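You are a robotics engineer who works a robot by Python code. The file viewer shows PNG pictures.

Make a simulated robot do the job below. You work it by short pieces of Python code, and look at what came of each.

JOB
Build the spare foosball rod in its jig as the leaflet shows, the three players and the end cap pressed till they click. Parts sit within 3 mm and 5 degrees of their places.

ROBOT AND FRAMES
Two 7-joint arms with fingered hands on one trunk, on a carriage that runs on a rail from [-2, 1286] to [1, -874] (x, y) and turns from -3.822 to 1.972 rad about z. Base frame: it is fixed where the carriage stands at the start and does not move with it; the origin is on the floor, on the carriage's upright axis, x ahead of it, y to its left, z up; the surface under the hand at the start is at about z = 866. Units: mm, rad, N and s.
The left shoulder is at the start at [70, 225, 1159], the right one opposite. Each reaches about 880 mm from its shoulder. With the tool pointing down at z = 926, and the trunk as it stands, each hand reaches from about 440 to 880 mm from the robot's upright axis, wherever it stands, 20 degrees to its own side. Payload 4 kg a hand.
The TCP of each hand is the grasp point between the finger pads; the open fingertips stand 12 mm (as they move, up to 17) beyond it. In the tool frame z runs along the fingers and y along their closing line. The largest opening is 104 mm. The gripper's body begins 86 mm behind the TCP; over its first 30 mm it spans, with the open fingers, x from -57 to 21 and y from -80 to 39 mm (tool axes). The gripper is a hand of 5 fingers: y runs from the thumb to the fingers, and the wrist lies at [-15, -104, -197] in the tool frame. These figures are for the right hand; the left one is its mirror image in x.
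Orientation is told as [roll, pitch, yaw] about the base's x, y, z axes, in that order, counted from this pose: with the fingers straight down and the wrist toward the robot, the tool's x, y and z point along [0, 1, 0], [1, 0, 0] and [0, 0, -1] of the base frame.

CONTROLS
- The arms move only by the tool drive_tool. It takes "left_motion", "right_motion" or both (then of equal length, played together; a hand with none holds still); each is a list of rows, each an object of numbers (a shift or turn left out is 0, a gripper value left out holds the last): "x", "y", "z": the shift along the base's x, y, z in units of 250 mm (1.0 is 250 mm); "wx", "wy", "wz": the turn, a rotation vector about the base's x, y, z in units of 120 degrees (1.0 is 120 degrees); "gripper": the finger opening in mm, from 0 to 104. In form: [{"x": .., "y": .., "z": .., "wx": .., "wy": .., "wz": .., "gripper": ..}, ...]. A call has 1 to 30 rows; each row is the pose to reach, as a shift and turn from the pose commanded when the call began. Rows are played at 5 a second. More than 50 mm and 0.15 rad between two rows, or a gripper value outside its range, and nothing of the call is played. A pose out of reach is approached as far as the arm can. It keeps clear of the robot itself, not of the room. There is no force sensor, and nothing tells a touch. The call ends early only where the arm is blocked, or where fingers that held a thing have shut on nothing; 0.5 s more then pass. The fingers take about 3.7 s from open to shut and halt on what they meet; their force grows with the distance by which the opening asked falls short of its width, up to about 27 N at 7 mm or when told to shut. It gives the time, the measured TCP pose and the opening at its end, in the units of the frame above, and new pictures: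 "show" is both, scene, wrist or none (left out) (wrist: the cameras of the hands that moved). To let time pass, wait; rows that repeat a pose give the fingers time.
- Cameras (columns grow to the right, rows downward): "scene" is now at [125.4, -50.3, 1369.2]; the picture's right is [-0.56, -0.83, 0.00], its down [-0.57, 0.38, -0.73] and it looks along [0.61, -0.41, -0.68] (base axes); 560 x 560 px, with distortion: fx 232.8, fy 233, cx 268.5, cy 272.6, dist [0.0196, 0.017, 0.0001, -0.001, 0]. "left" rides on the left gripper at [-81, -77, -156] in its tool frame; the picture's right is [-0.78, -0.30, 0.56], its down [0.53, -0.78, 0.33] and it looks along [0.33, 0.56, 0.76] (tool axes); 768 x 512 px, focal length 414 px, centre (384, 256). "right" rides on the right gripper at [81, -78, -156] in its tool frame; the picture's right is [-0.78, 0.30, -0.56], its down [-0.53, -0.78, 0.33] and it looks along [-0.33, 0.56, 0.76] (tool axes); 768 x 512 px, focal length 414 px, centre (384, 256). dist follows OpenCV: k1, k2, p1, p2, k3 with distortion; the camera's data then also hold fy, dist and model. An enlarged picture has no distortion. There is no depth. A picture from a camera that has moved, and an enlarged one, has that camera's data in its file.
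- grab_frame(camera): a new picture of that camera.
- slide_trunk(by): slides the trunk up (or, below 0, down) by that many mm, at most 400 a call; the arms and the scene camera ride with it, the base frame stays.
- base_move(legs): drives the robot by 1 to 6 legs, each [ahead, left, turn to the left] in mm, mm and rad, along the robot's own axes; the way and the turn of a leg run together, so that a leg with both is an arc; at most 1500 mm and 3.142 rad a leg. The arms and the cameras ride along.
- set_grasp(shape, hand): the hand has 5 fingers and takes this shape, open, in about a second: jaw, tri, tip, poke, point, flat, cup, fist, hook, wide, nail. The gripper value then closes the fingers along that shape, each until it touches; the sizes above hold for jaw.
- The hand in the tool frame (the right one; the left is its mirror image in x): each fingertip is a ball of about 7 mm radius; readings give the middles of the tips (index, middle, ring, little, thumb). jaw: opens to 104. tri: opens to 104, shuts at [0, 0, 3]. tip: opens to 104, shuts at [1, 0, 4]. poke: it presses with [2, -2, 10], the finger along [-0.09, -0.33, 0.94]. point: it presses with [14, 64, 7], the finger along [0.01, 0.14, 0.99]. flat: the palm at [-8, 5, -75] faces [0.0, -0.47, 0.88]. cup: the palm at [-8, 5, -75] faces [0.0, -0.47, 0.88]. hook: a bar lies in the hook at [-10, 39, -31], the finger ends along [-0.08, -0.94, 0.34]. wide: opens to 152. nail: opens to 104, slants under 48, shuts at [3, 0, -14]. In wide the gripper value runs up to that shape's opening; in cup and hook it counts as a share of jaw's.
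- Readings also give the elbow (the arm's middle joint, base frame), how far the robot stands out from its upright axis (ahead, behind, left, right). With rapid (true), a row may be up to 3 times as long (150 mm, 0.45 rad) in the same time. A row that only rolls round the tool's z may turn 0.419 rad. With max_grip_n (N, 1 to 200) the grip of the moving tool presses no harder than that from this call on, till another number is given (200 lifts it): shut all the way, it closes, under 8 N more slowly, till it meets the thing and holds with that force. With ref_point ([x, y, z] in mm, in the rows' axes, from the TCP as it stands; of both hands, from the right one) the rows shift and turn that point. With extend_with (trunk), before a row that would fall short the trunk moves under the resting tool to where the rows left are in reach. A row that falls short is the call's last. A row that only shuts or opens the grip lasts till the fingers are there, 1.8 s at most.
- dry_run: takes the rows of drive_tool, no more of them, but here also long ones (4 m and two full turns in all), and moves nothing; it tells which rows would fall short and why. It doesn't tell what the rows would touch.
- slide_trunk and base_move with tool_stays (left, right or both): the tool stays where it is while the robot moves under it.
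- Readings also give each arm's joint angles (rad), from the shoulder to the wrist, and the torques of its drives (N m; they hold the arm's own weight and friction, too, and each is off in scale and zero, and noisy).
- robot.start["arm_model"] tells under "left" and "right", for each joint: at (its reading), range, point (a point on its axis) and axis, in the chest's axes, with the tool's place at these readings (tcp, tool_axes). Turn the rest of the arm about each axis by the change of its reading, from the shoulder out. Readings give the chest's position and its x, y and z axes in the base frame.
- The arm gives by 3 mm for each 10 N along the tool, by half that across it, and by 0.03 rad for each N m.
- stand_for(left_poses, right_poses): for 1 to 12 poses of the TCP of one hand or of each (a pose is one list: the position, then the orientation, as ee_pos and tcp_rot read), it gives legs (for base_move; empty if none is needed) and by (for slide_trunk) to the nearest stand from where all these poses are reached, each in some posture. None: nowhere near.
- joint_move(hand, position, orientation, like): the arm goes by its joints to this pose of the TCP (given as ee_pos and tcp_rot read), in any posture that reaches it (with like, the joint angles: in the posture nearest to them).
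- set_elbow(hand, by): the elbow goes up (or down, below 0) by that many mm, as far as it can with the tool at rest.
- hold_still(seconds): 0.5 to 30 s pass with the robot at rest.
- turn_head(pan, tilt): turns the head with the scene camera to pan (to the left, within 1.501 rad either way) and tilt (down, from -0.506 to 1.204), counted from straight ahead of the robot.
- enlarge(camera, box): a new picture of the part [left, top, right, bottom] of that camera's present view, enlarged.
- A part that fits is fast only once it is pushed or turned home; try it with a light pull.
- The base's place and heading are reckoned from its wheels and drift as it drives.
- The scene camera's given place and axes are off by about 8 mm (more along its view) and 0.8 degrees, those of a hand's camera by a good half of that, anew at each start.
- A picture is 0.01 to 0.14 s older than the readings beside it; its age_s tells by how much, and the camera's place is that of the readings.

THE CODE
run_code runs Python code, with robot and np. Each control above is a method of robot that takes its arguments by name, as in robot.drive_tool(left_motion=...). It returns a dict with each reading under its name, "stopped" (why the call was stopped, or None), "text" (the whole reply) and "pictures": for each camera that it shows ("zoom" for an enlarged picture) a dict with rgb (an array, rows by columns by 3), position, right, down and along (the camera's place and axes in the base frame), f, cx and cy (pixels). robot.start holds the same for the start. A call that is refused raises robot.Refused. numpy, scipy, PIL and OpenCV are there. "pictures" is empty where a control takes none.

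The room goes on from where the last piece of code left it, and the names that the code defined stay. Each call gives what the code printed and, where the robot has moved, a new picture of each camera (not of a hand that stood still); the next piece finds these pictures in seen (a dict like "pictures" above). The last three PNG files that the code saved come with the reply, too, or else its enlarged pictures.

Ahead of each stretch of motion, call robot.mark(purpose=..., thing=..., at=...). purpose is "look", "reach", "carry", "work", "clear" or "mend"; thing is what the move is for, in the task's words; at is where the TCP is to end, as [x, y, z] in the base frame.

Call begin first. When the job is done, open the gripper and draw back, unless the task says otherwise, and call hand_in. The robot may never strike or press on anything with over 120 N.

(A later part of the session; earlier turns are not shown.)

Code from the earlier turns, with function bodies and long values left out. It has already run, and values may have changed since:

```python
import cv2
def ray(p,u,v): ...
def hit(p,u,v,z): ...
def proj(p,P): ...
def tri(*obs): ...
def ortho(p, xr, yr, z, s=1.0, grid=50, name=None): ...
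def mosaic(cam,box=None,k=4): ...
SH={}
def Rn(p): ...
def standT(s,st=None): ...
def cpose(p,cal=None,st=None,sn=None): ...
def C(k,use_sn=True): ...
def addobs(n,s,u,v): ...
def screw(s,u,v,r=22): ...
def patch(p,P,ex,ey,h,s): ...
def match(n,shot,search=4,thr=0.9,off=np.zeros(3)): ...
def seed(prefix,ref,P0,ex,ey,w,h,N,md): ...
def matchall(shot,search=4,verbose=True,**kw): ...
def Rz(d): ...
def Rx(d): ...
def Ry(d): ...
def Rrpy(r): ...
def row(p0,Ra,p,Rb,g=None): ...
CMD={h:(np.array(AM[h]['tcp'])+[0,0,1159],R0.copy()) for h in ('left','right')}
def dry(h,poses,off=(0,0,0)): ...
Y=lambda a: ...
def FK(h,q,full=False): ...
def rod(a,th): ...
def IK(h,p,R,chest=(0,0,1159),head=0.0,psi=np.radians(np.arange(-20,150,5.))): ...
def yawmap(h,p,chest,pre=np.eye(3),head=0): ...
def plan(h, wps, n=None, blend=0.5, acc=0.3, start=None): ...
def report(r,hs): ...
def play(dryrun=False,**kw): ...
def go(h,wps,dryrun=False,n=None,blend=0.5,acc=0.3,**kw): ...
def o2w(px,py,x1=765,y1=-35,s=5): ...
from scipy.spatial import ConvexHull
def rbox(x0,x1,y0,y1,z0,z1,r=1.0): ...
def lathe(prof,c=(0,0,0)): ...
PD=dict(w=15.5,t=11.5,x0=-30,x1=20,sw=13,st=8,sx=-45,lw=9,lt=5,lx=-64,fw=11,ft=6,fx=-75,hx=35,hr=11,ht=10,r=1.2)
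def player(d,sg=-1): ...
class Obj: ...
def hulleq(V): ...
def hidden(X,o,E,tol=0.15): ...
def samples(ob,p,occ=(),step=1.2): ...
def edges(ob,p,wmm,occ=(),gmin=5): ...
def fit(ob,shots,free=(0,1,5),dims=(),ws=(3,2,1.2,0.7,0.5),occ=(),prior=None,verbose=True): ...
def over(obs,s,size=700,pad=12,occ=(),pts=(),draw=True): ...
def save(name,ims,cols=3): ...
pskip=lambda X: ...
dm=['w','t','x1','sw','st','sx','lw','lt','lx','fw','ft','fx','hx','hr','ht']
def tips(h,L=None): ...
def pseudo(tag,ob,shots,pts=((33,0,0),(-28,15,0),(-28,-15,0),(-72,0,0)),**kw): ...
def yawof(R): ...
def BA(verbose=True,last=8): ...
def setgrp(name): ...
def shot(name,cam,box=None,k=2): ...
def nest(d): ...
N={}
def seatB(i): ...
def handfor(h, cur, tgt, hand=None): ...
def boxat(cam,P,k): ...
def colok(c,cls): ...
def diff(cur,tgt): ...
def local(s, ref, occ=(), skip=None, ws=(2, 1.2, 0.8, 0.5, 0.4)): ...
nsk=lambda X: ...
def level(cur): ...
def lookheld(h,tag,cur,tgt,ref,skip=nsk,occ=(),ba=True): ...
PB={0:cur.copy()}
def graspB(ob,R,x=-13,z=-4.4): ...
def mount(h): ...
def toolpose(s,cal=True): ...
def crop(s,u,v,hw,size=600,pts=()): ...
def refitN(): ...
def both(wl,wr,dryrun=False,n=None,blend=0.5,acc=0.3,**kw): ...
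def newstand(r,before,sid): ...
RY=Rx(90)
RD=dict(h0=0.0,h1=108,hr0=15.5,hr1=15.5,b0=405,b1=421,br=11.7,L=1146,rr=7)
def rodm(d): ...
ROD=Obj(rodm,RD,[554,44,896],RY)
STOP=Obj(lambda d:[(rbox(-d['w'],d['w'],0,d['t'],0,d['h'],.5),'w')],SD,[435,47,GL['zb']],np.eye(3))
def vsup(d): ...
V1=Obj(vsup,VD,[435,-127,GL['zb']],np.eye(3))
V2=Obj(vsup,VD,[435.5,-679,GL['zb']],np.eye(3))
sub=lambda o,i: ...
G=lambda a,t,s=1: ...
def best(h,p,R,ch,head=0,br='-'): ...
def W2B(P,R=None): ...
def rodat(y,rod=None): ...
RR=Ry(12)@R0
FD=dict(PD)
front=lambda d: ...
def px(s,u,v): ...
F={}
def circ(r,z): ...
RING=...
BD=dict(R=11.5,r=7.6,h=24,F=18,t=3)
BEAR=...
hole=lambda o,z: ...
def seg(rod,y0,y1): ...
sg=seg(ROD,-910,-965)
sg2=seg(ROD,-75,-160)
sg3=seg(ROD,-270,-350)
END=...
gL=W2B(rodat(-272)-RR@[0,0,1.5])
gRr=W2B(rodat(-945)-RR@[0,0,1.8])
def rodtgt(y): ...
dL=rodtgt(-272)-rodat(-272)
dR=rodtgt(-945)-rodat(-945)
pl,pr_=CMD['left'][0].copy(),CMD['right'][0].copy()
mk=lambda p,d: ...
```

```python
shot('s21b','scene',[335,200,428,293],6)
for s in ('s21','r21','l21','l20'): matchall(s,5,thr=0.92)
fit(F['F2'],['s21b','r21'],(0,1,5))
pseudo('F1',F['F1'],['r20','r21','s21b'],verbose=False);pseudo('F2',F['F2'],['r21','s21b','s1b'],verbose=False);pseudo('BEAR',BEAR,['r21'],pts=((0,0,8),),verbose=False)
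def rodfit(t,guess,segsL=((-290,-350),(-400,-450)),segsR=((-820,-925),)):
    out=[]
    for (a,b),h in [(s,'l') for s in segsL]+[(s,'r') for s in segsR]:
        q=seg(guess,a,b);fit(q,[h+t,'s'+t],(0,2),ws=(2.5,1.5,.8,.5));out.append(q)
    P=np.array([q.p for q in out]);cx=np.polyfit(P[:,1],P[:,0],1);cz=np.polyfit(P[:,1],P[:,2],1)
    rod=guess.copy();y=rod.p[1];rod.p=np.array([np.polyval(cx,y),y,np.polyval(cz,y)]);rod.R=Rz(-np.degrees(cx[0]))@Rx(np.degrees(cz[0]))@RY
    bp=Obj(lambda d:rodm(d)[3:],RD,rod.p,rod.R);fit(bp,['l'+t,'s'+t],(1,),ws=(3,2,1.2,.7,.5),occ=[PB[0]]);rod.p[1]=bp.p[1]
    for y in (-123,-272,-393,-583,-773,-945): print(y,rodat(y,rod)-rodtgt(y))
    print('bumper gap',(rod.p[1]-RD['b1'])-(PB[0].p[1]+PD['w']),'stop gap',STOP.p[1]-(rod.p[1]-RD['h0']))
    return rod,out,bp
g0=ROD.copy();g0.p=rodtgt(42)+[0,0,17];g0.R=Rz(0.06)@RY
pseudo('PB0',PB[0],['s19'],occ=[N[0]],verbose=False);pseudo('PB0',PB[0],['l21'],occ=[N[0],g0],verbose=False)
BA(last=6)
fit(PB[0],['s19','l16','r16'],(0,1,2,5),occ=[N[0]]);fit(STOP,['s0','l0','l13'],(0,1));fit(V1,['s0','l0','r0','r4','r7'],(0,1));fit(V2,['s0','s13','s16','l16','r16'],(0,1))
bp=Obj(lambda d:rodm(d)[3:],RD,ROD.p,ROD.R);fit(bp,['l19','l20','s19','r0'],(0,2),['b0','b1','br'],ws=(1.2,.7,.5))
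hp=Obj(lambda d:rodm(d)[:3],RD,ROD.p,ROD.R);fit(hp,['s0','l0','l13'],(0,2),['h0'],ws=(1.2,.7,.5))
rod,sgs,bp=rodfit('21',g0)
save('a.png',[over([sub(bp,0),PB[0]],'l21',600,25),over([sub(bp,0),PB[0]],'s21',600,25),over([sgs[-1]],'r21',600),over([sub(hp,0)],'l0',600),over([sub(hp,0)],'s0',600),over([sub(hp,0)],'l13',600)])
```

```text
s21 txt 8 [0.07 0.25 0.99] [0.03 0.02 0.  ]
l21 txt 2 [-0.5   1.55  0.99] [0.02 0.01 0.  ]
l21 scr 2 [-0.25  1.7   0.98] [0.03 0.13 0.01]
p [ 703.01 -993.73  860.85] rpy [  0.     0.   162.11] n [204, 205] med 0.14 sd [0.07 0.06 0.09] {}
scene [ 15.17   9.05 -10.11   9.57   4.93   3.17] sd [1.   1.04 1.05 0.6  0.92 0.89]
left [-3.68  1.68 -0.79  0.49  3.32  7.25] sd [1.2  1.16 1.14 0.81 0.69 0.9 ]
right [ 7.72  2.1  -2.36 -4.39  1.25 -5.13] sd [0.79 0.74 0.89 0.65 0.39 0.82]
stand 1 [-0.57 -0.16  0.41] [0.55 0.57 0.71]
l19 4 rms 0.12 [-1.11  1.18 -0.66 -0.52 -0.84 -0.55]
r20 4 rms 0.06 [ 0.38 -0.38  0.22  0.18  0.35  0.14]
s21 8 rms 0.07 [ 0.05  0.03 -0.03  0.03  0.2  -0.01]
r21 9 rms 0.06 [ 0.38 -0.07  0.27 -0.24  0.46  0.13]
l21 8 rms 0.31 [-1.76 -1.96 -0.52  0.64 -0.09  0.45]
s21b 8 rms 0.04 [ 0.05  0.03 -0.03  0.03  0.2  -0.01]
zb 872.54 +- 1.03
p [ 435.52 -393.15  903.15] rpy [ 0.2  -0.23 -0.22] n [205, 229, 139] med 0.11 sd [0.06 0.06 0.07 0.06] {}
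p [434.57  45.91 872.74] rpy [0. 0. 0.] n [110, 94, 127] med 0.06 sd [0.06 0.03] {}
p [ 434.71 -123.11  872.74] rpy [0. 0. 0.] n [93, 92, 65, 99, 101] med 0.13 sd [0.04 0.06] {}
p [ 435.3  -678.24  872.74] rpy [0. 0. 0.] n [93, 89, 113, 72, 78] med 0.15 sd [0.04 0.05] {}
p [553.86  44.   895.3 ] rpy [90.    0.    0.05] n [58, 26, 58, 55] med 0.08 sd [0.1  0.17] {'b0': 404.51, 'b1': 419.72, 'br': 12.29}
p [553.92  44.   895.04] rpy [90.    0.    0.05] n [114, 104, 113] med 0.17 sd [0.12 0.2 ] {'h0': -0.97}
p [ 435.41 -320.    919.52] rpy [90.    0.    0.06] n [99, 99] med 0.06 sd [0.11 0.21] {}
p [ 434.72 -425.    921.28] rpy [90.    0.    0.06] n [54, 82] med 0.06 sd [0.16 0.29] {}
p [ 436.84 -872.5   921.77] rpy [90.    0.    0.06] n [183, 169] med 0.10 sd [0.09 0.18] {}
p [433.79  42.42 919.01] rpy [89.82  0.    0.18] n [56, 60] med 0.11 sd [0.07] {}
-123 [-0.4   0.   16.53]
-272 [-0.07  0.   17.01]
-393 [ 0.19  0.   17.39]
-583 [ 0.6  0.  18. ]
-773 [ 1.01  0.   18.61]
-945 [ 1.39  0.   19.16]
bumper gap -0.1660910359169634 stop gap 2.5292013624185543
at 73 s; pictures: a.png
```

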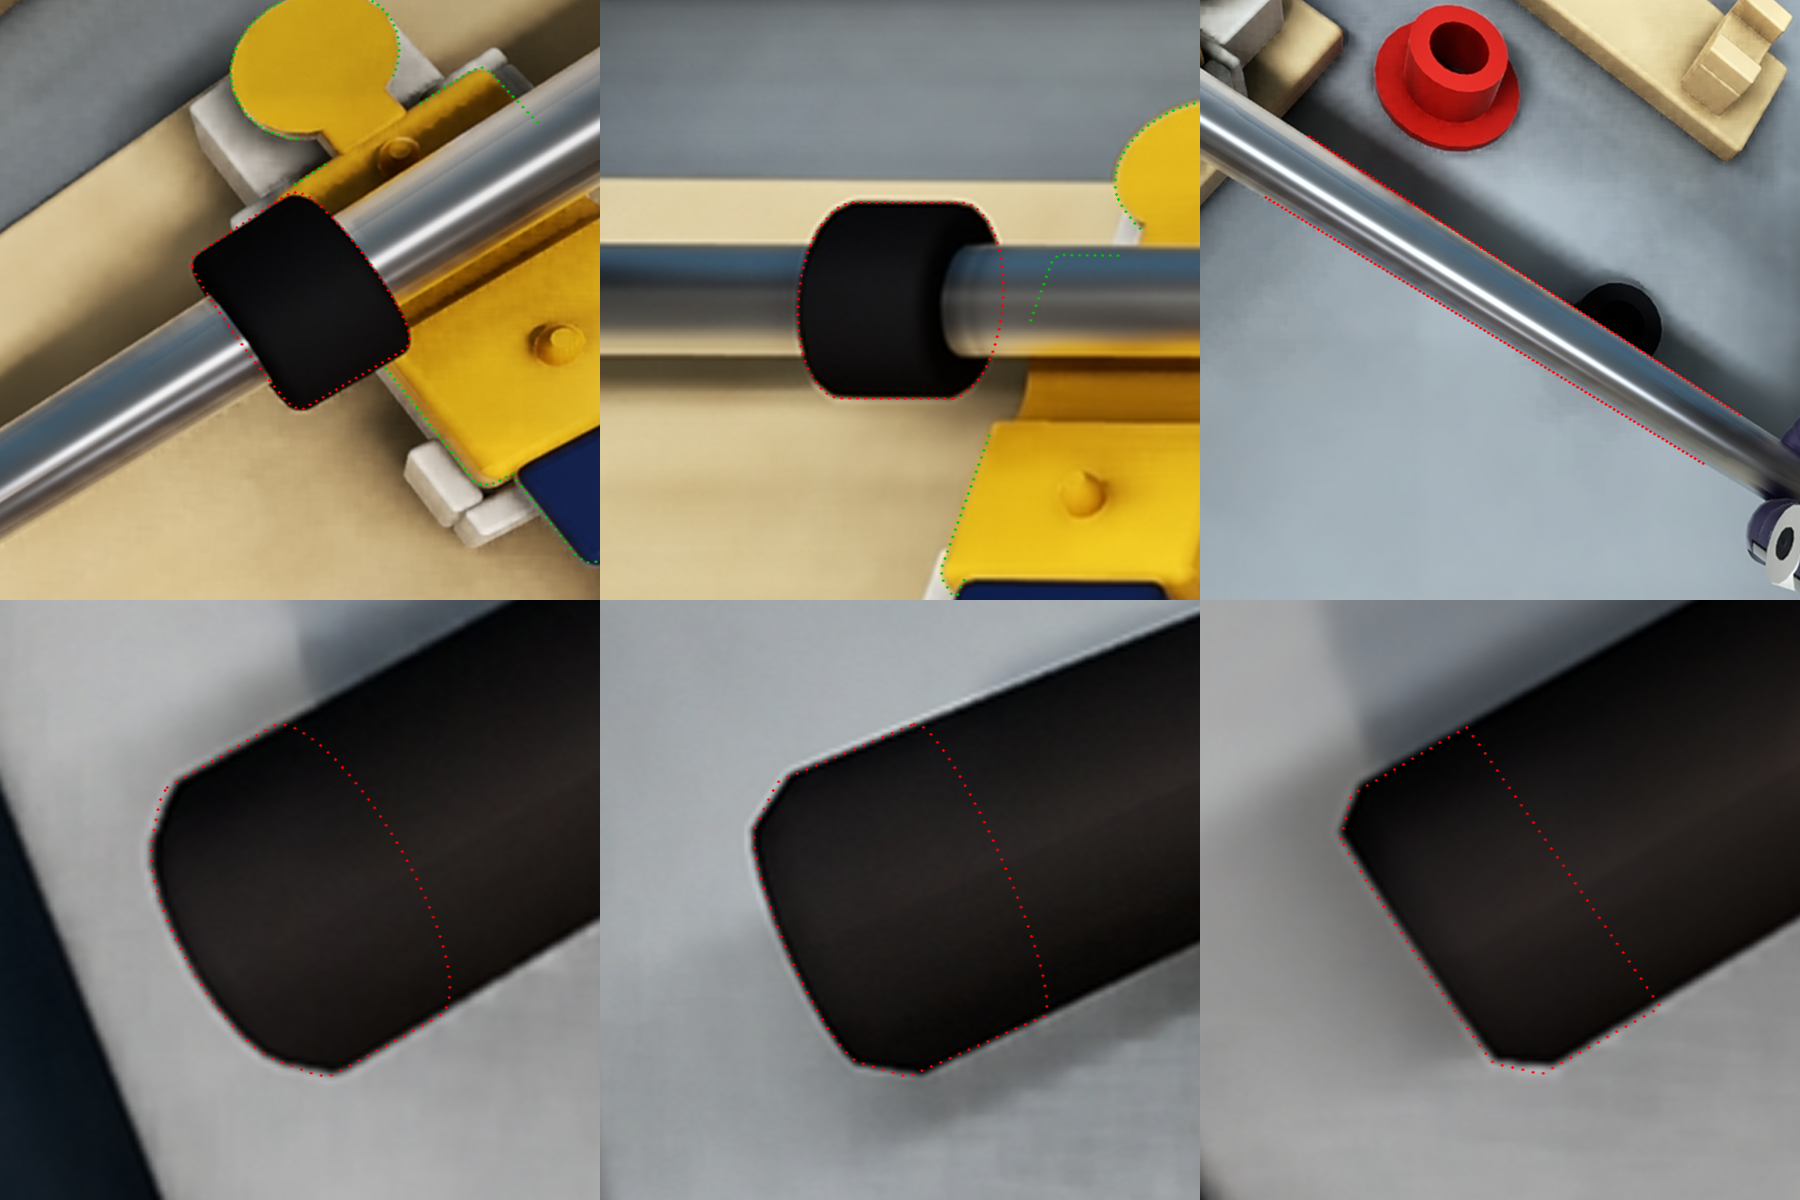

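```python
pl,pr_=CMD['left'][0].copy(),CMD['right'][0].copy()
eL=rodtgt(-272)-rodat(-272,rod)+[0.2,2.3,0];eR=rodtgt(-945)-rodat(-945,rod)+[0.3,2.3,0]
mk=lambda p,e,x:[(p+e+[0,0,13],None,None,3),(p+e+[0,0,2],None,None,3),(p+e+[0,0.9,x],None,None,2)]
r=both(mk(pl,eL,-1.0),mk(pr_,eR,-0.2),blend=0.25,acc=0.6)
shot('s22','scene',[0,250,480,345],6);shot('r22','right',None,2);shot('l22','left',None,2)
for s in ('s22','l22'): matchall(s,5,thr=0.92)
pseudo('F1',F['F1'],['r22'],verbose=False);pseudo('F2',F['F2'],['r22'],verbose=False);pseudo('BEAR',BEAR,['r22'],pts=((0,0,8),),verbose=False)
BA(last=3)
g0=ROD.copy();g0.p=rodtgt(45);g0.R=Rz(0.06)@RY
rod,sgs,bp=rodfit('22',g0)
for i in range(3):
    q=PB[i].copy();fit(q,['s22']+(['l22'] if i==0 else ['r22'] if i==2 else []),(0,1,5) if i==1 else range(6),occ=[N[i],rod]);diff(q,seatB(i))
save('a.png',[over([sub(bp,0),PB[0]],'l22',600,35,draw=False),over([PB[0]],'s22',600,15,draw=False),over([PB[1]],'s22',600,15,draw=False),over([PB[2]],'s22',600,15,draw=False),over([V1],'s22',600,25,draw=False),over([V2],'s22',600,25,draw=False)])
```

```text
9 rows
left t 74.5 pos [435.9, -271.7, 905.8] err [-0.86 -0.59  1.34] rot err [ 0.    1.56 -4.  ] grip 8.5
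  q [0.948, 1.405, -1.04, 2.218, 1.126, -1.258, 0.834] tau [10.12, 3.45, 7.09, 1.89, -0.64, 0.64, -0.01] elbow [136.1, -44.2, 1127.3] chest [0.9, -600.4, 1160.6]
  tips [[-5.9, 11.3, 4.6], [10.4, 11.2, 4.0], [27.2, 11.9, -0.6], [43.2, 7.3, -11.2], [-0.8, -13.2, 2.3]]
right t 74.5 pos [436.6, -944.4, 904.1] err [ 0.77 -0.29  1.3 ] rot err [-0.98  2.56  2.21] grip 12.2
  q [1.147, 1.452, -1.264, 2.203, 1.15, -1.196, 0.813] tau [11.48, 4.84, 6.35, 1.88, 0.05, 0.56, 0.22] elbow [127.6, -1161.7, 1139.4] chest [0.9, -600.4, 1160.6]
  tips [[0.7, 10.4, 3.0], [-8.0, -2.6, -59.4], [-24.8, -4.7, -65.7], [-37.9, -6.4, -70.4], [1.2, -10.9, 1.9]]
left joints allow a turn about the tool's z of [3.665, -2.094]
right joints allow a turn about the tool's z of [2.269, -3.665]
s22 txt 8 [-0.08  0.04  0.99] [0.03 0.03 0.  ]
s22 scr 2 [ 0.42 -0.13  0.93] [0.26 0.17 0.  ]
l22 txt 1 [0.07 0.56 1.  ] [0. 0. 0.]
l22 scr 2 [0.32 0.56 0.96] [0.11 0.01 0.03]
scene [ 15.15   9.09 -10.16   9.58   4.91   2.98] sd [0.99 1.02 1.04 0.58 0.91 0.87]
left [-3.75  1.85 -0.69  0.33  3.28  7.18] sd [1.18 1.15 1.1  0.79 0.67 0.89]
right [ 7.72  2.03 -2.34 -4.39  1.19 -5.24] sd [0.78 0.73 0.86 0.65 0.38 0.82]
stand 1 [-0.53 -0.14  0.36] [0.54 0.56 0.7 ]
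s22 10 rms 0.12 [ 0.01  0.02 -0.    0.02  0.36 -0.02]
r22 9 rms 0.06 [ 0.7   0.    0.    0.36  0.37 -0.07]
l22 3 rms 0.14 [ 0.08 -0.3  -0.39  0.32  0.09  0.02]
zb 872.60 +- 1.02
p [ 435.9  -320.    901.68] rpy [90.    0.    0.06] n [99, 98] med 0.04 sd [0.11 0.21] {}
p [ 435.19 -425.    903.05] rpy [90.    0.    0.06] n [46, 75] med 0.05 sd [0.15 0.29] {}
p [ 435.71 -872.5   903.88] rpy [90.    0.    0.06] n [164, 169] med 0.04 sd [0.08 0.18] {}
p [435.54  45.25 900.91] rpy [89.81  0.    0.01] n [42, 54] med 0.11 sd [0.09] {}
-123 [ 0.84  0.   -1.52]
-272 [ 0.7   0.   -1.02]
-393 [ 0.59  0.   -0.62]
-583 [0.41 0.   0.02]
-773 [0.23 0.   0.66]
-945 [0.07 0.   1.23]
bumper gap 2.672353660766589 stop gap -0.3092433342650196
p [ 435.54 -393.03  903.14] rpy [ 0.16 -0.3  -0.21] n [187, 131] med 0.12 sd [0.09 0.07 0.11 0.63 0.13 0.07] {}
part - target [0.14 0.1  0.08] rot [ 0.16 -0.3  -0.26]
p [ 435.2  -583.5   903.46] rpy [-0.97 -0.2  -0.77] n [198] med 0.07 sd [0.1  0.07 0.09] {}
part - target [-0.36 -0.38  0.4 ] rot [-0.97 -0.2  -0.81]
p [ 435.72 -773.33  903.57] rpy [-0.95 -0.34  0.69] n [199, 52] med 0.09 sd [0.11 0.08 0.18 0.76 0.17 0.1 ] {}
part - target [-0.16 -0.03  0.51] rot [-0.95 -0.35  0.58]
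at 75 s; pictures: scene, right, left, a.png
```

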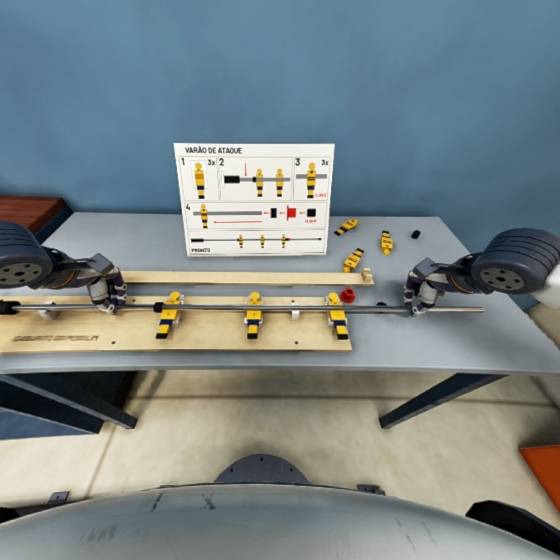

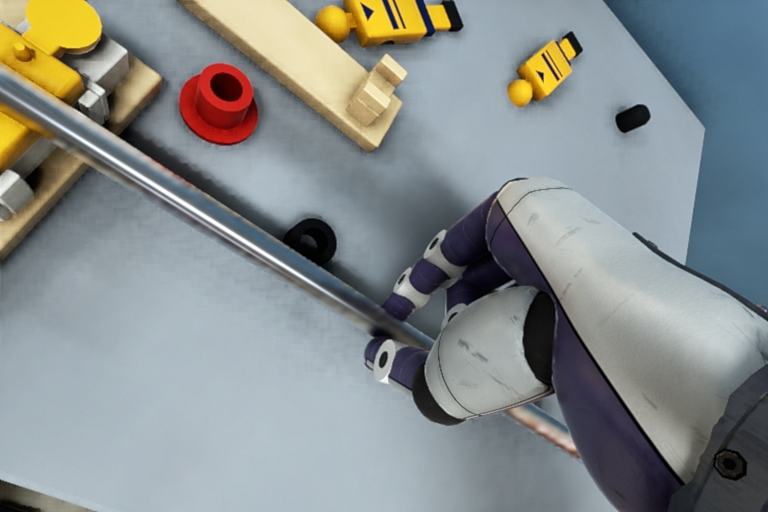

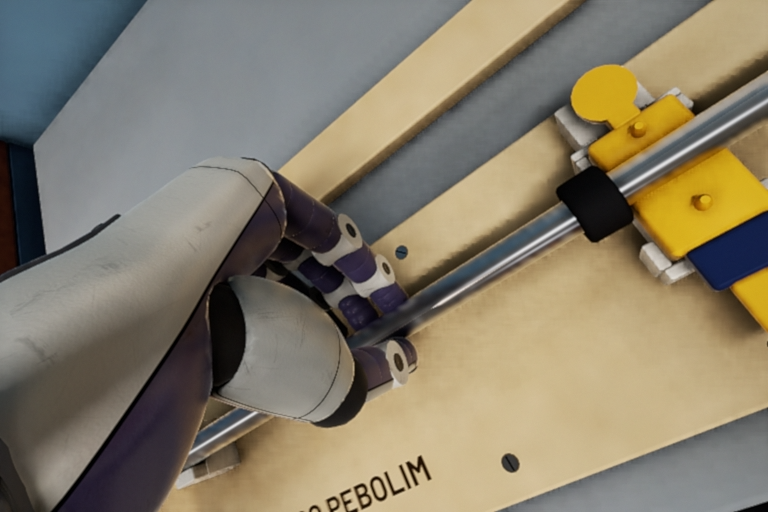

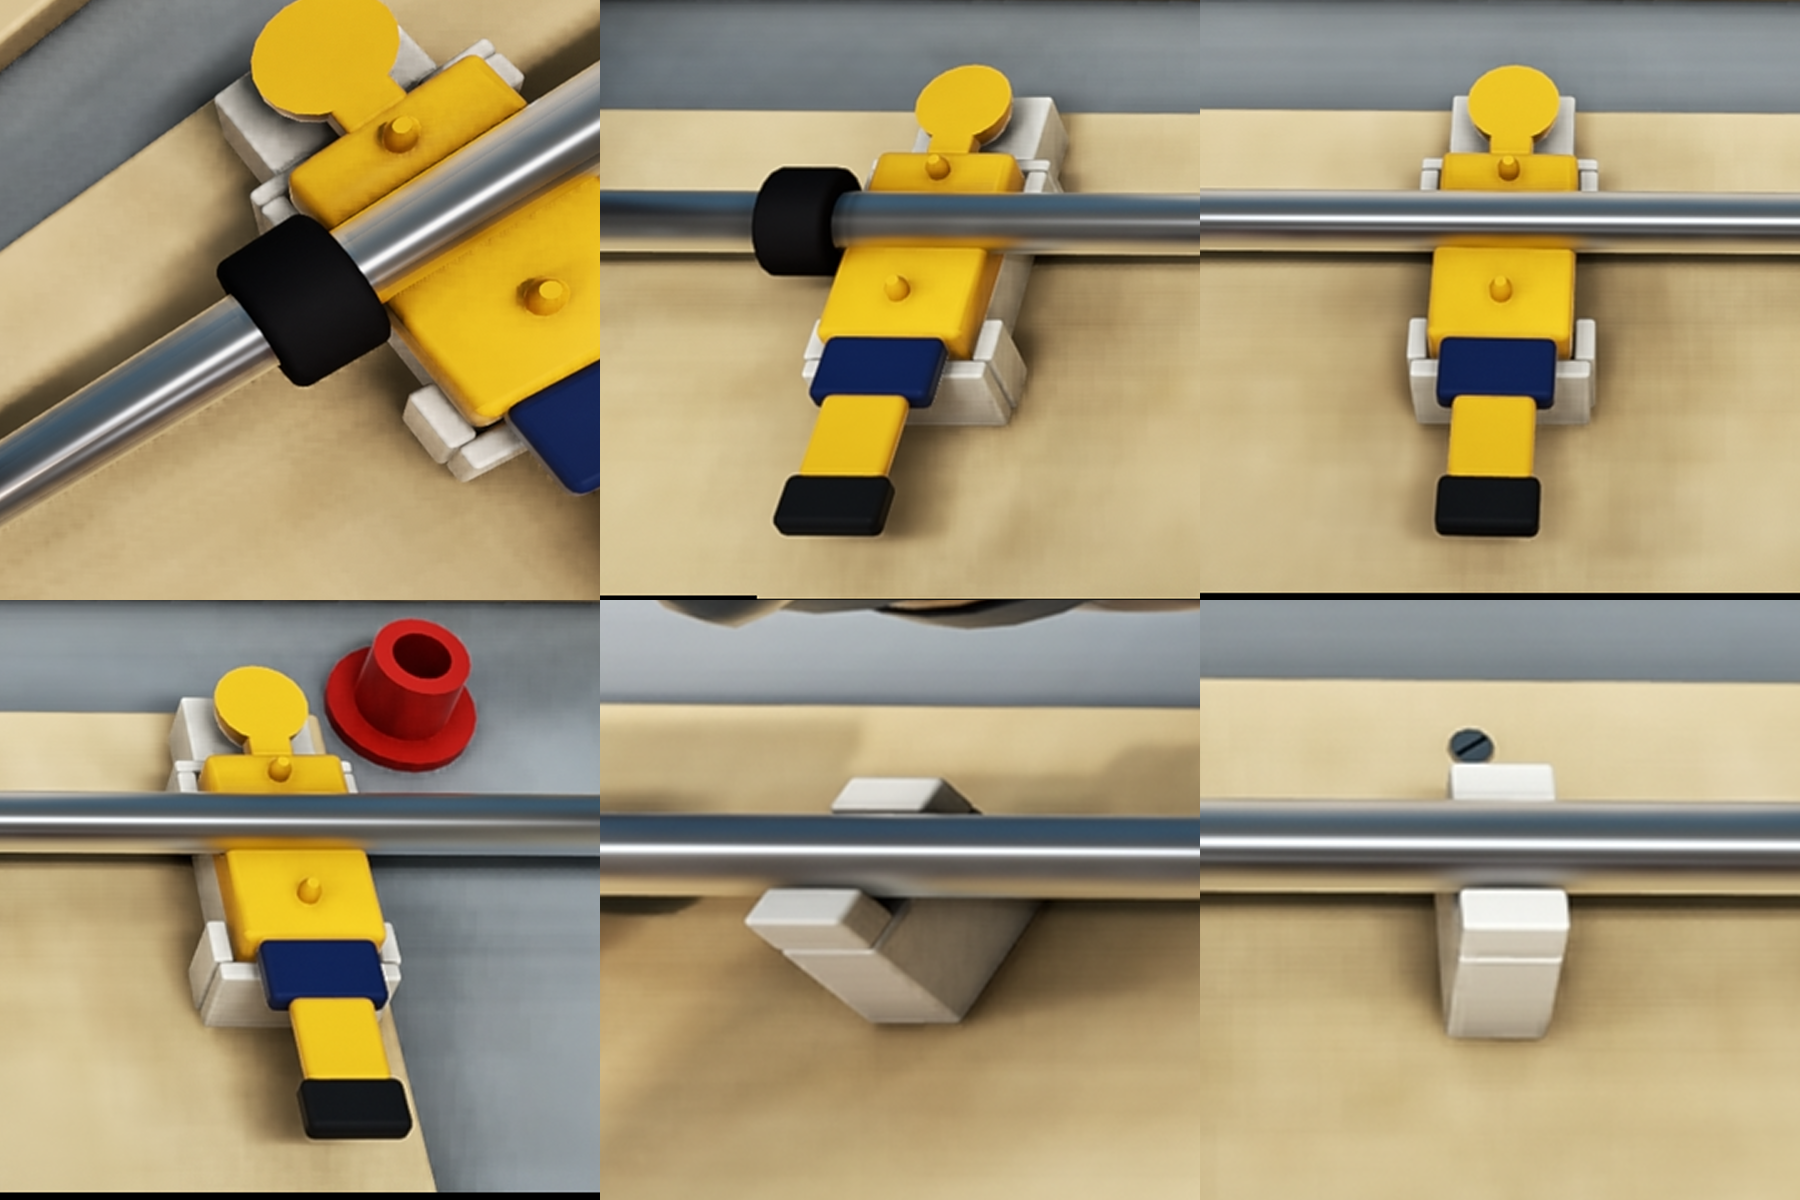

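```python
RODJ=rod.copy();RODJ.p=rodtgt(rod.p[1])+[0.4,0,0];RODJ.R=Rz(0.06)@RY
ob=F['F3'];fit(ob,['s19','r19','s21b'],(0,1,5))
a=yawof(ob.R);gp,gR=graspB(ob,G(a,-20),x=-19.5,z=8.4);print(gp)
pl,pr_=CMD['left'][0].copy(),CMD['right'][0].copy()
wl=[(pl+[3,0,28],None,40,14),(pl+[25,0,100],None,40,20)]
wr=[(pr_+[3,0,26],None,42,14),(pr_+[45,4,55],None,44,35),(gp+[-55,-12,70],gR,46),(gp+[-6,2,26],gR,46,20)]
t=both(wl,wr,dryrun=True);print(t)
if 'fall short' not in t:
    robot.mark(purpose='clear',thing='rod',at=(pr_+[0,0,30]).tolist())
    r=play(left=[(*CMD['left'],40)],right=[(*CMD['right'],40)])
    robot.mark(purpose='reach',thing='first player front half',at=gp.tolist())
    r=both(wl,wr)
    shot('r23','right',None,2);shot('s23','scene',[130,205,500,345],6)
    q=ob.copy();fit(q,['r23'],(0,1,5))
    save('a.png',[over([q],'r23',600,25),over([q],'s23',600,120)])
```

```text
p [ 807.78 -901.8   860.54] rpy [  0.     0.   -49.33] n [194, 183, 185] med 0.09 sd [0.06 0.05 0.06] {}
[ 794.93 -886.49  872.24]
17 rows
every row is in reach
left fingertips at the last pose, as now bent (base frame): [[472.0, -277.0, 998.0], [472.0, -260.0, 998.0], [472.0, -244.0, 1002.0], [472.0, -228.0, 1015.0], [448.0, -271.0, 1004.0]]
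right fingertips at the last pose, as now bent (base frame): [[798.0, -877.0, 895.0], [780.0, -877.0, 957.0], [787.0, -888.0, 969.0], [792.0, -897.0, 977.0], [781.0, -891.0, 896.0]]
left t 76.1 pos [436.9, -272.0, 904.0] err [ 0.14 -0.89 -0.46] rot err [ 0.    1.56 -4.  ] grip 38.4
  q [0.946, 1.403, -1.042, 2.217, 1.122, -1.257, 0.838] tau [9.76, 4.33, 6.67, 1.82, -0.48, 0.33, -0.04] elbow [134.0, -43.6, 1124.4] chest [0.5, -600.3, 1160.6]
  tips [[-5.9, 26.7, 3.9], [11.2, 27.2, 3.9], [26.9, 27.8, -0.3], [42.0, 30.0, -11.8], [0.5, -27.1, 3.3]]
right t 76.1 pos [436.7, -943.8, 904.1] err [0.87 0.31 1.3 ] rot err [-0.98  0.56  2.21] grip 39.9
  q [1.147, 1.449, -1.264, 2.203, 1.148, -1.197, 0.815] tau [11.78, 6.52, 6.37, 1.35, -0.11, 0.31, 0.09] elbow [126.6, -1160.0, 1143.6] chest [0.5, -600.3, 1160.6]
  tips [[-0.2, 27.3, 3.4], [-9.0, -3.6, -47.1], [-24.4, -6.2, -55.4], [-36.8, -8.4, -61.7], [-0.3, -28.4, 2.6]]
left joints allow a turn about the tool's z of [3.665, -2.094]
right joints allow a turn about the tool's z of [2.269, -3.665]
17 rows
left t 79.8 pos [462.7, -271.5, 1003.0] err [ 0.94 -0.39 -1.46] rot err [ 0.    1.56 -4.  ] grip 38.4
  q [1.215, 1.319, -0.97, 2.124, 1.328, -1.518, 0.752] tau [11.45, 1.09, 6.8, 0.61, -0.43, 0.31, -0.06] elbow [167.9, -52.5, 1135.1] chest [0.5, -600.2, 1160.1]
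  tips [[-5.9, 26.7, 3.9], [11.2, 27.2, 3.9], [26.9, 27.8, -0.3], [42.0, 30.0, -11.8], [0.5, -27.1, 3.3]]
right t 79.8 pos [790.3, -882.9, 897.0] err [ 1.37  1.59 -1.24] rot err [ 1.46 -0.06 -0.42] grip 44.4
  q [1.318, 0.545, -1.239, 0.876, 1.272, -0.859, -0.527] tau [29.87, 2.41, 5.31, 2.58, 0.12, 0.69, 0.15] elbow [362.8, -986.2, 1090.8] chest [0.5, -600.2, 1160.1]
  tips [[-0.5, 30.1, 5.0], [-9.0, -3.6, -47.1], [-24.8, -6.9, -56.1], [-36.8, -8.4, -61.7], [0.1, -30.4, 3.2]]
left joints allow a turn about the tool's z of [3.491, -2.443]
right joints allow a turn about the tool's z of [2.094, -0.349]
p [ 807.62 -901.21  860.54] rpy [  0.     0.   -49.24] n [157] med 0.05 sd [0.11 0.1  0.14] {}
at 80 s; pictures: scene, right, left, a.png
```

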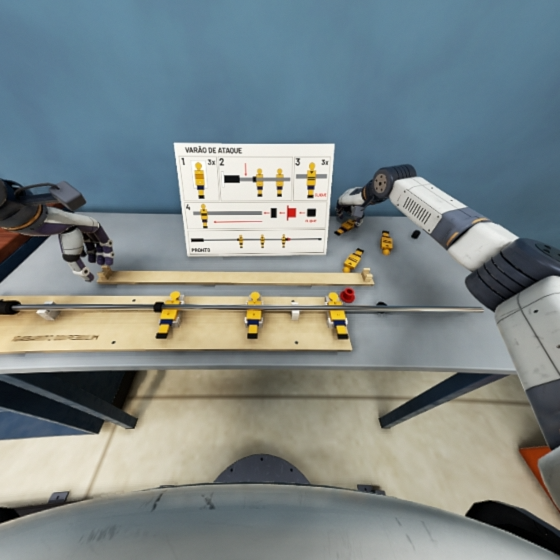

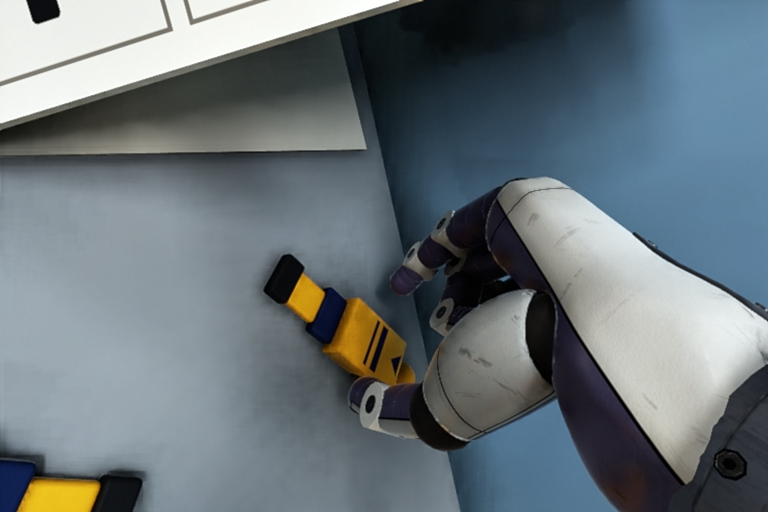

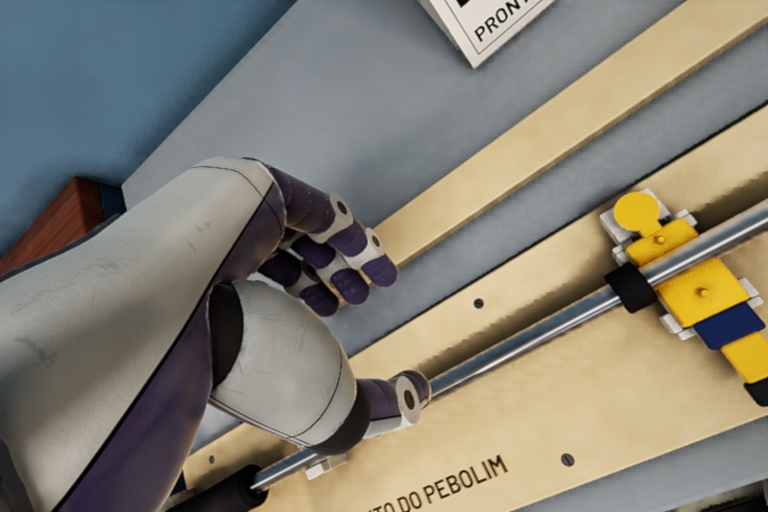

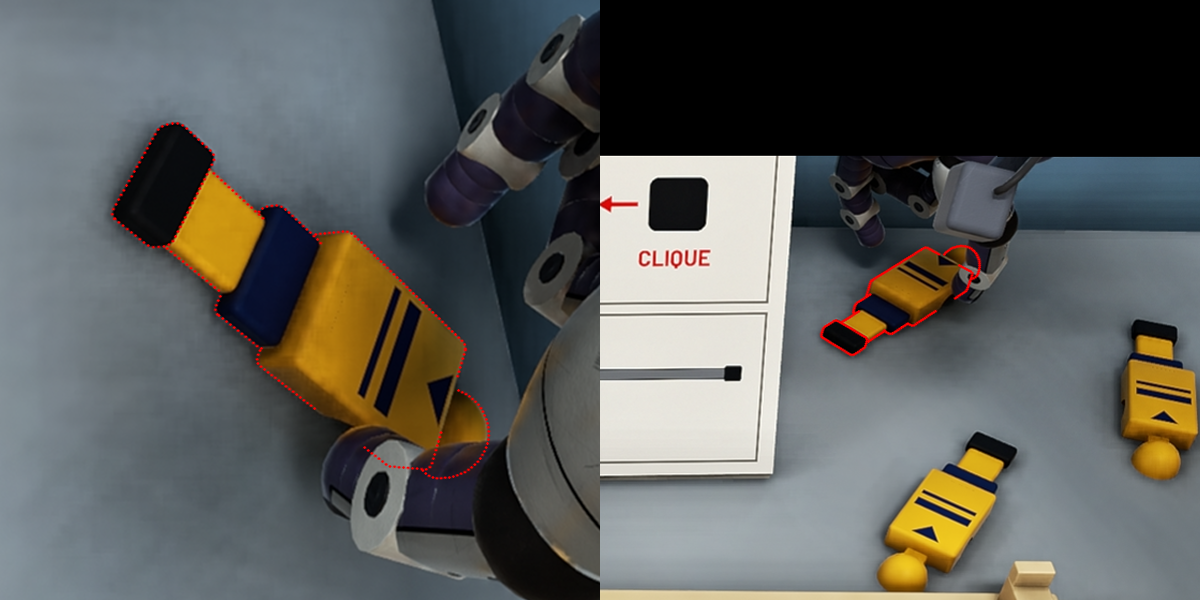

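```python
r=go('right',[(gp+[-1,0,10],gR,46,12),(gp,gR,46,8)])
shot('r24','right',[192,160,576,416],2)
q=ob.copy();fit(q,['r24'],(0,1,5));tp=tips('right')[[0,4]];print([(x-q.p)@q.R for x in tp])
if np.linalg.norm(q.p-ob.p)<3:
    r=play(right=[(*CMD['right'],24)],max_grip_n=18)
    shot('r25','right',[192,160,576,416],2);shot('s25','scene',boxat('scene',ob.p,6),6)
    Fg=ob.copy();fit(Fg,['r25','s25'],range(6),prior=[3,3,1,.01,.01,.05])
    tp=[(x,7) for x in tips('right')[[0,4]]];print([(x-Fg.p)@Fg.R for x,_ in tp])
    def top(o,s,z,sc=10):
        xs=np.arange(25,-35,-1/sc);ys=np.arange(20,-20,-1/sc);X,Yy=np.meshgrid(xs,ys,indexing='ij');p=C(s)
        uv=proj(p,np.stack([X,Yy,np.full_like(X,z)],-1)@o.R.T+o.p).astype(np.float32);return cv2.remap(p['rgb'],uv[...,0],uv[...,1],cv2.INTER_CUBIC)
    q1=F['F1'].copy();fit(q1,['r20'],(0,1,5));q2=PB[0].copy();fit(q2,['l22'],(0,1,5),occ=[N[0],RODJ])
    save('a.png',[over([Fg],s,600,25,pts=tp) for s in ('r25',)]+[top(q1,'r20',FD['t']),top(q2,'l22',0)])
```

```text
6 rows
right t 81.3 pos [794.9, -887.0, 873.1] err [-0.03 -0.51  0.86] rot err [ 2.76 -1.58 -0.42] grip 44.4
  q [1.286, 0.508, -1.227, 0.796, 1.285, -0.813, -0.586] tau [29.1, 2.75, 4.86, 2.47, 0.13, 0.57, 0.15] elbow [368.1, -976.6, 1079.3] chest [0.5, -600.1, 1160.1]
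  tips [[-0.5, 30.1, 5.0], [-9.0, -3.6, -47.1], [-24.8, -6.9, -56.1], [-36.8, -8.4, -61.7], [0.1, -30.4, 3.2]]
right joints allow a turn about the tool's z of [1.92, -0.349]
p [ 808.31 -900.71  860.54] rpy [  0.     0.   -49.14] n [115] med 0.05 sd [0.18 0.16 0.25] {}
[array([-16.84,  28.93,   8.12]), array([-18.27, -31.57,   9.42])]
right t 82.2 pos [794.6, -887.4, 872.6] err [-0.33 -0.91  0.36] rot err [ 1.46 -0.06 -0.42] grip 30.7
  q [1.285, 0.51, -1.227, 0.796, 1.285, -0.813, -0.586] tau [30.81, 1.77, 4.88, 2.43, 0.19, 0.57, 0.16] elbow [367.4, -974.0, 1079.0] chest [0.5, -600.2, 1160.1]
  tips [[0.8, 21.4, 2.9], [-8.0, -4.1, -53.4], [-24.1, -7.6, -61.0], [-35.8, -7.4, -66.1], [-0.2, -20.3, 1.4]]
right joints allow a turn about the tool's z of [1.92, -0.349]
p [ 807.27 -901.57  861.04] rpy [ -0.07   0.29 -48.68] n [120, 102] med 0.10 sd [0.38 0.21 0.41 0.4  0.36 0.28] {}
[array([-18.56,  21.22,   8.51]), array([-18.64, -20.48,  10.17])]
p [ 620.7  -862.64  860.7 ] rpy [  0.     0.   143.55] n [226] med 0.04 sd [0.06 0.06 0.08] {}
p [ 435.6  -393.02  903.15] rpy [ 0.2  -0.23 -0.09] n [132] med 0.12 sd [0.1  0.06 0.12] {}
at 82 s; pictures: scene, right, a.png
```

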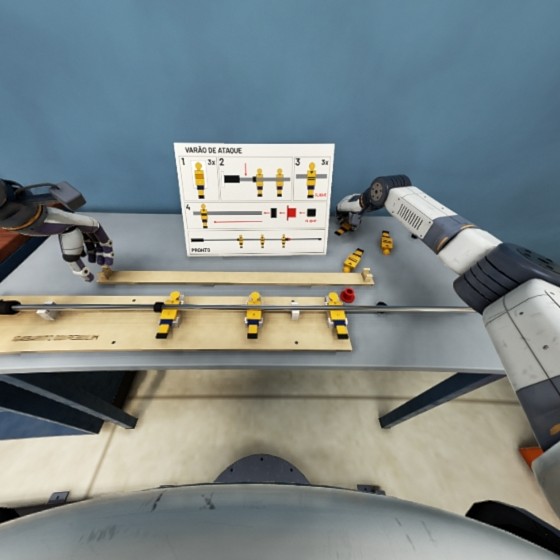

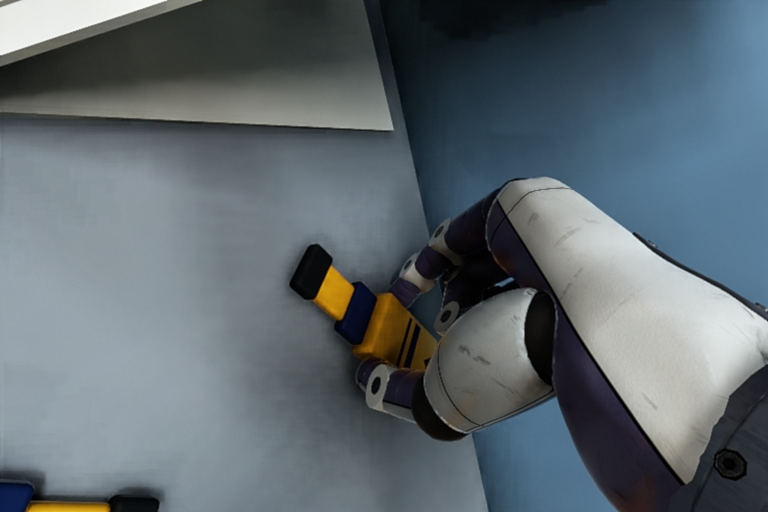

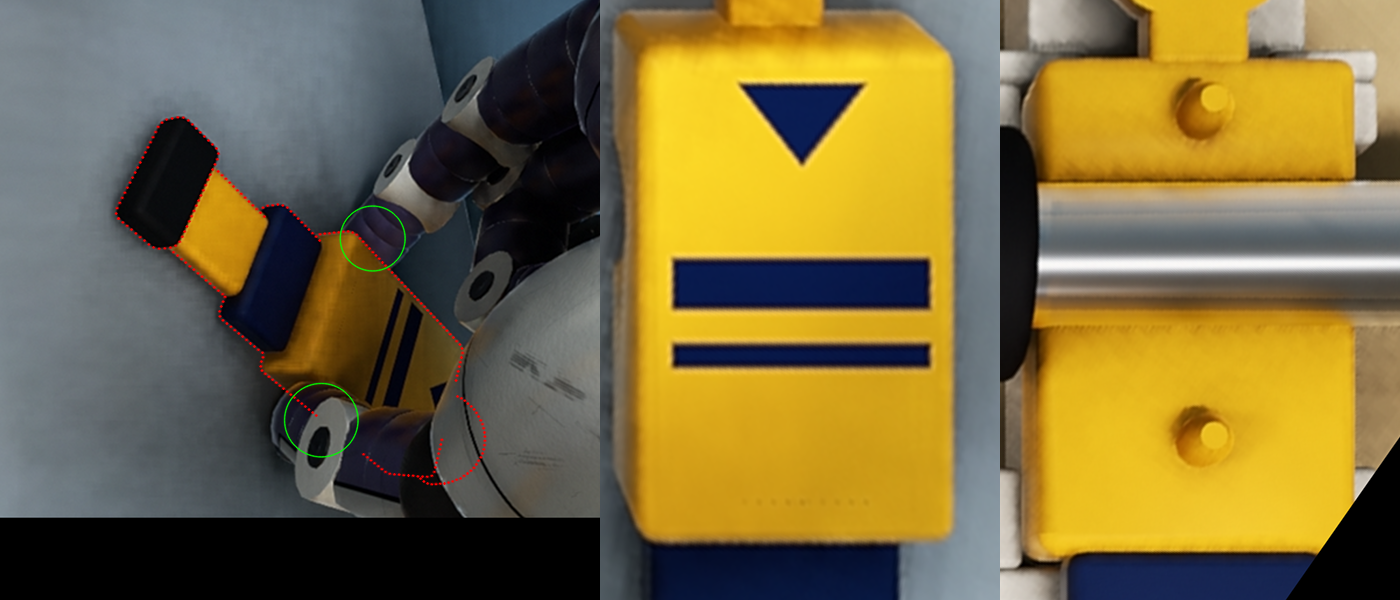

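```python
FD.update(a0=-0.9,a1=-5.9,c0=-9.3,c1=-11.8,aw=12.9,t0=16.7,t1=8.4,tw=6.4,dz=0.1)
def front(d):
    z=d['t']+d['dz'];rect=lambda a,b:np.array([[a,-d['aw'],z],[a,d['aw'],z],[b,d['aw'],z],[b,-d['aw'],z]])
    return player(d,1)+[(rect(d['a0'],d['a1']),'b'),(rect(d['c0'],d['c1']),'b'),(np.array([[d['t0'],-d['tw'],z],[d['t0'],d['tw'],z],[d['t1'],0,z]]),'b')]
def hulleq(V):
    if len(V)<4 or np.linalg.svd(V-V.mean(0),compute_uv=False)[2]<1e-3: return None
    return np.unique(np.round(ConvexHull(V).equations,6),axis=0)
for o in list(F.values())+[Fg]: o.fn=front
fit(F['F1'],['s19','r19','r20','r21','s21b'],(0,1,2,5),dm+['a0','a1','c0','c1','aw','t0','t1','tw','dz'],ws=(1,.6,.4))
for k_ in dm: PD[k_]=FD[k_]
matchall('s23',3,thr=0.92);BA(False)
for i in range(3):
    PB[i]=level(PB[i]);PB[i].p[2]=903.2;fit(PB[i],['s23'],(0,1,5),occ=[N[i],RODJ]);diff(PB[i],seatB(i))
def seatF(i,dz=0): return Obj(front,FD,PB[i].p+[0,0,dz],PB[i].R.copy(),pskip)
tp_,tR=handfor('right',level(Fg),seatF(2));print(tp_)
p0,Ra=CMD['right']
robot.mark(purpose='carry',thing='first player front half',at=tp_.tolist())
w=[(p0+[-2,-1,22],None,None,15),(p0+[-45,-10,72],None,None,35),((580,-870,968),Rz(-18)@tR),(tp_+[10,-8,48],tR),(tp_+[0,0,30],None,None,22),(tp_+[0,0,10],None,None,10)]
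t=go('right',w,dryrun=True);print(t)
def lookF(h,tag,i,dz,extra=()):
    shot(h[0]+tag,h,None,2);shot('s'+tag,'scene',boxat('scene',PB[i].pt([-15,0,0]),6),6)
    if matchall(h[0]+tag,4,thr=0.9): BA(False)
    cur=seatF(i,dz);fit(cur,[h[0]+tag,'s'+tag],range(6),verbose=False);diff(cur,seatF(i))
    ref=Obj(lambda d:player(PD)+[((v-PB[i].p)@PB[i].R,c) for v,c in N[i].world()],{},PB[i].p,PB[i].R,pskip)
    ps=[local(h[0]+tag,ref,[cur,RODJ],lambda X:X[:,0]>-14),local('s'+tag,ref,[cur,RODJ])]
    fit(cur,ps,range(6));diff(cur,seatF(i))
    print('at pegs',cur.pt([14,0,0])-PB[i].pt([14,0,0]),cur.pt([-18.7,0,0])-PB[i].pt([-18.7,0,0]))
    save('a.png',[over([cur,ref],p,900,10,occ=[RODJ]) for p in ps]);return cur
if 'fall short' not in t:
    r=go('right',w);cur=lookF('right','26',2,10)
```

```text
p [ 620.76 -862.62  860.59] rpy [  0.     0.   143.52] n [240, 352, 341, 326, 271] med 0.04 sd [0.11 0.07 0.16 0.05] {'w': 15.93, 't': 12.88, 'x1': 19.64, 'sw': 12.91, 'st': 6.73, 'sx': -44.81, 'lw': 8.84, 'lt': 4.96, 'lx': -63.27, 'fw': 10.86, 'ft': 6.79, 'fx': -74.76, 'hx': 34.05, 'hr': 10.86, 'ht': 12.72, 'a0': -0.64, 'a1': -5.55, 'c0': -9.12, 'c1': -11.41, 'aw': 12.82, 't0': 16.83, 't1': 8.86, 'tw': 6.26, 'dz': 0.46}
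s23 lf 19 [-0.1  -0.07  0.99] [0.04 0.05 0.01]
s23 scr 1 [ 0.5  -0.3   0.93] [0. 0. 0.]
p [ 435.5  -392.93  903.2 ] rpy [ 0.    0.   -0.12] n [193] med 0.09 sd [0.1  0.07 0.08] {}
part - target [0.11 0.2  0.16] rot [ 0.    0.   -0.17]
p [ 435.45 -583.42  903.2 ] rpy [ 0.    0.   -0.77] n [200] med 0.11 sd [0.1  0.07 0.08] {}
part - target [-0.11 -0.29  0.16] rot [ 0.    0.   -0.81]
p [ 435.96 -773.45  903.2 ] rpy [0.   0.   0.54] n [199] med 0.09 sd [0.1  0.07 0.09] {}
part - target [ 0.09 -0.16  0.16] rot [0.   0.   0.44]
[ 416.56 -773.19  914.4 ]
19 rows
every row is in reach
right fingertips at the last pose, as now bent (base frame): [[418.0, -752.0, 922.0], [406.0, -777.0, 977.0], [418.0, -780.0, 990.0], [428.0, -780.0, 999.0], [417.0, -794.0, 923.0]]
19 rows
right t 86.3 pos [417.3, -772.6, 924.4] err [ 0.74  0.59 -0.  ] rot err [ 4.   -0.94 -0.49] grip 27.1
  q [1.133, 1.26, -1.253, 2.321, 1.497, -0.864, -0.681] tau [12.75, 5.55, 5.79, 1.6, 0.18, 0.72, 0.07] elbow [183.4, -1145.7, 1115.8] chest [0.5, -600.3, 1160.0]
  tips [[-0.1, 19.0, 4.2], [-8.1, -2.0, -59.3], [-25.9, -4.3, -66.7], [-36.9, -5.1, -69.8], [0.0, -21.1, 2.8]]
right joints allow a turn about the tool's z of [0.524, -3.84]
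r26 lf 13 [-0.71 -0.83  0.98] [0.25 0.17 0.02]
r26 scr 1 [0.15 0.24 0.98] [0. 0. 0.]
part - target [0.53 0.61 8.29] rot [-0.18  0.3   0.37]
local r26 [-0.31  0.05 -0.43] 108
local s26 [ 0.17 -0.26 -1.13] 141
p [ 436.81 -772.86  911.91] rpy [-0.11  0.3   0.93] n [198, 130] med 0.10 sd [0.1  0.11 0.11 0.47 0.14 0.12] {}
part - target [0.85 0.59 8.71] rot [-0.11  0.3   0.39]
at pegs [0.85 0.69 8.64] [0.85 0.47 8.81]
at 86 s; pictures: scene, right, a.png
```

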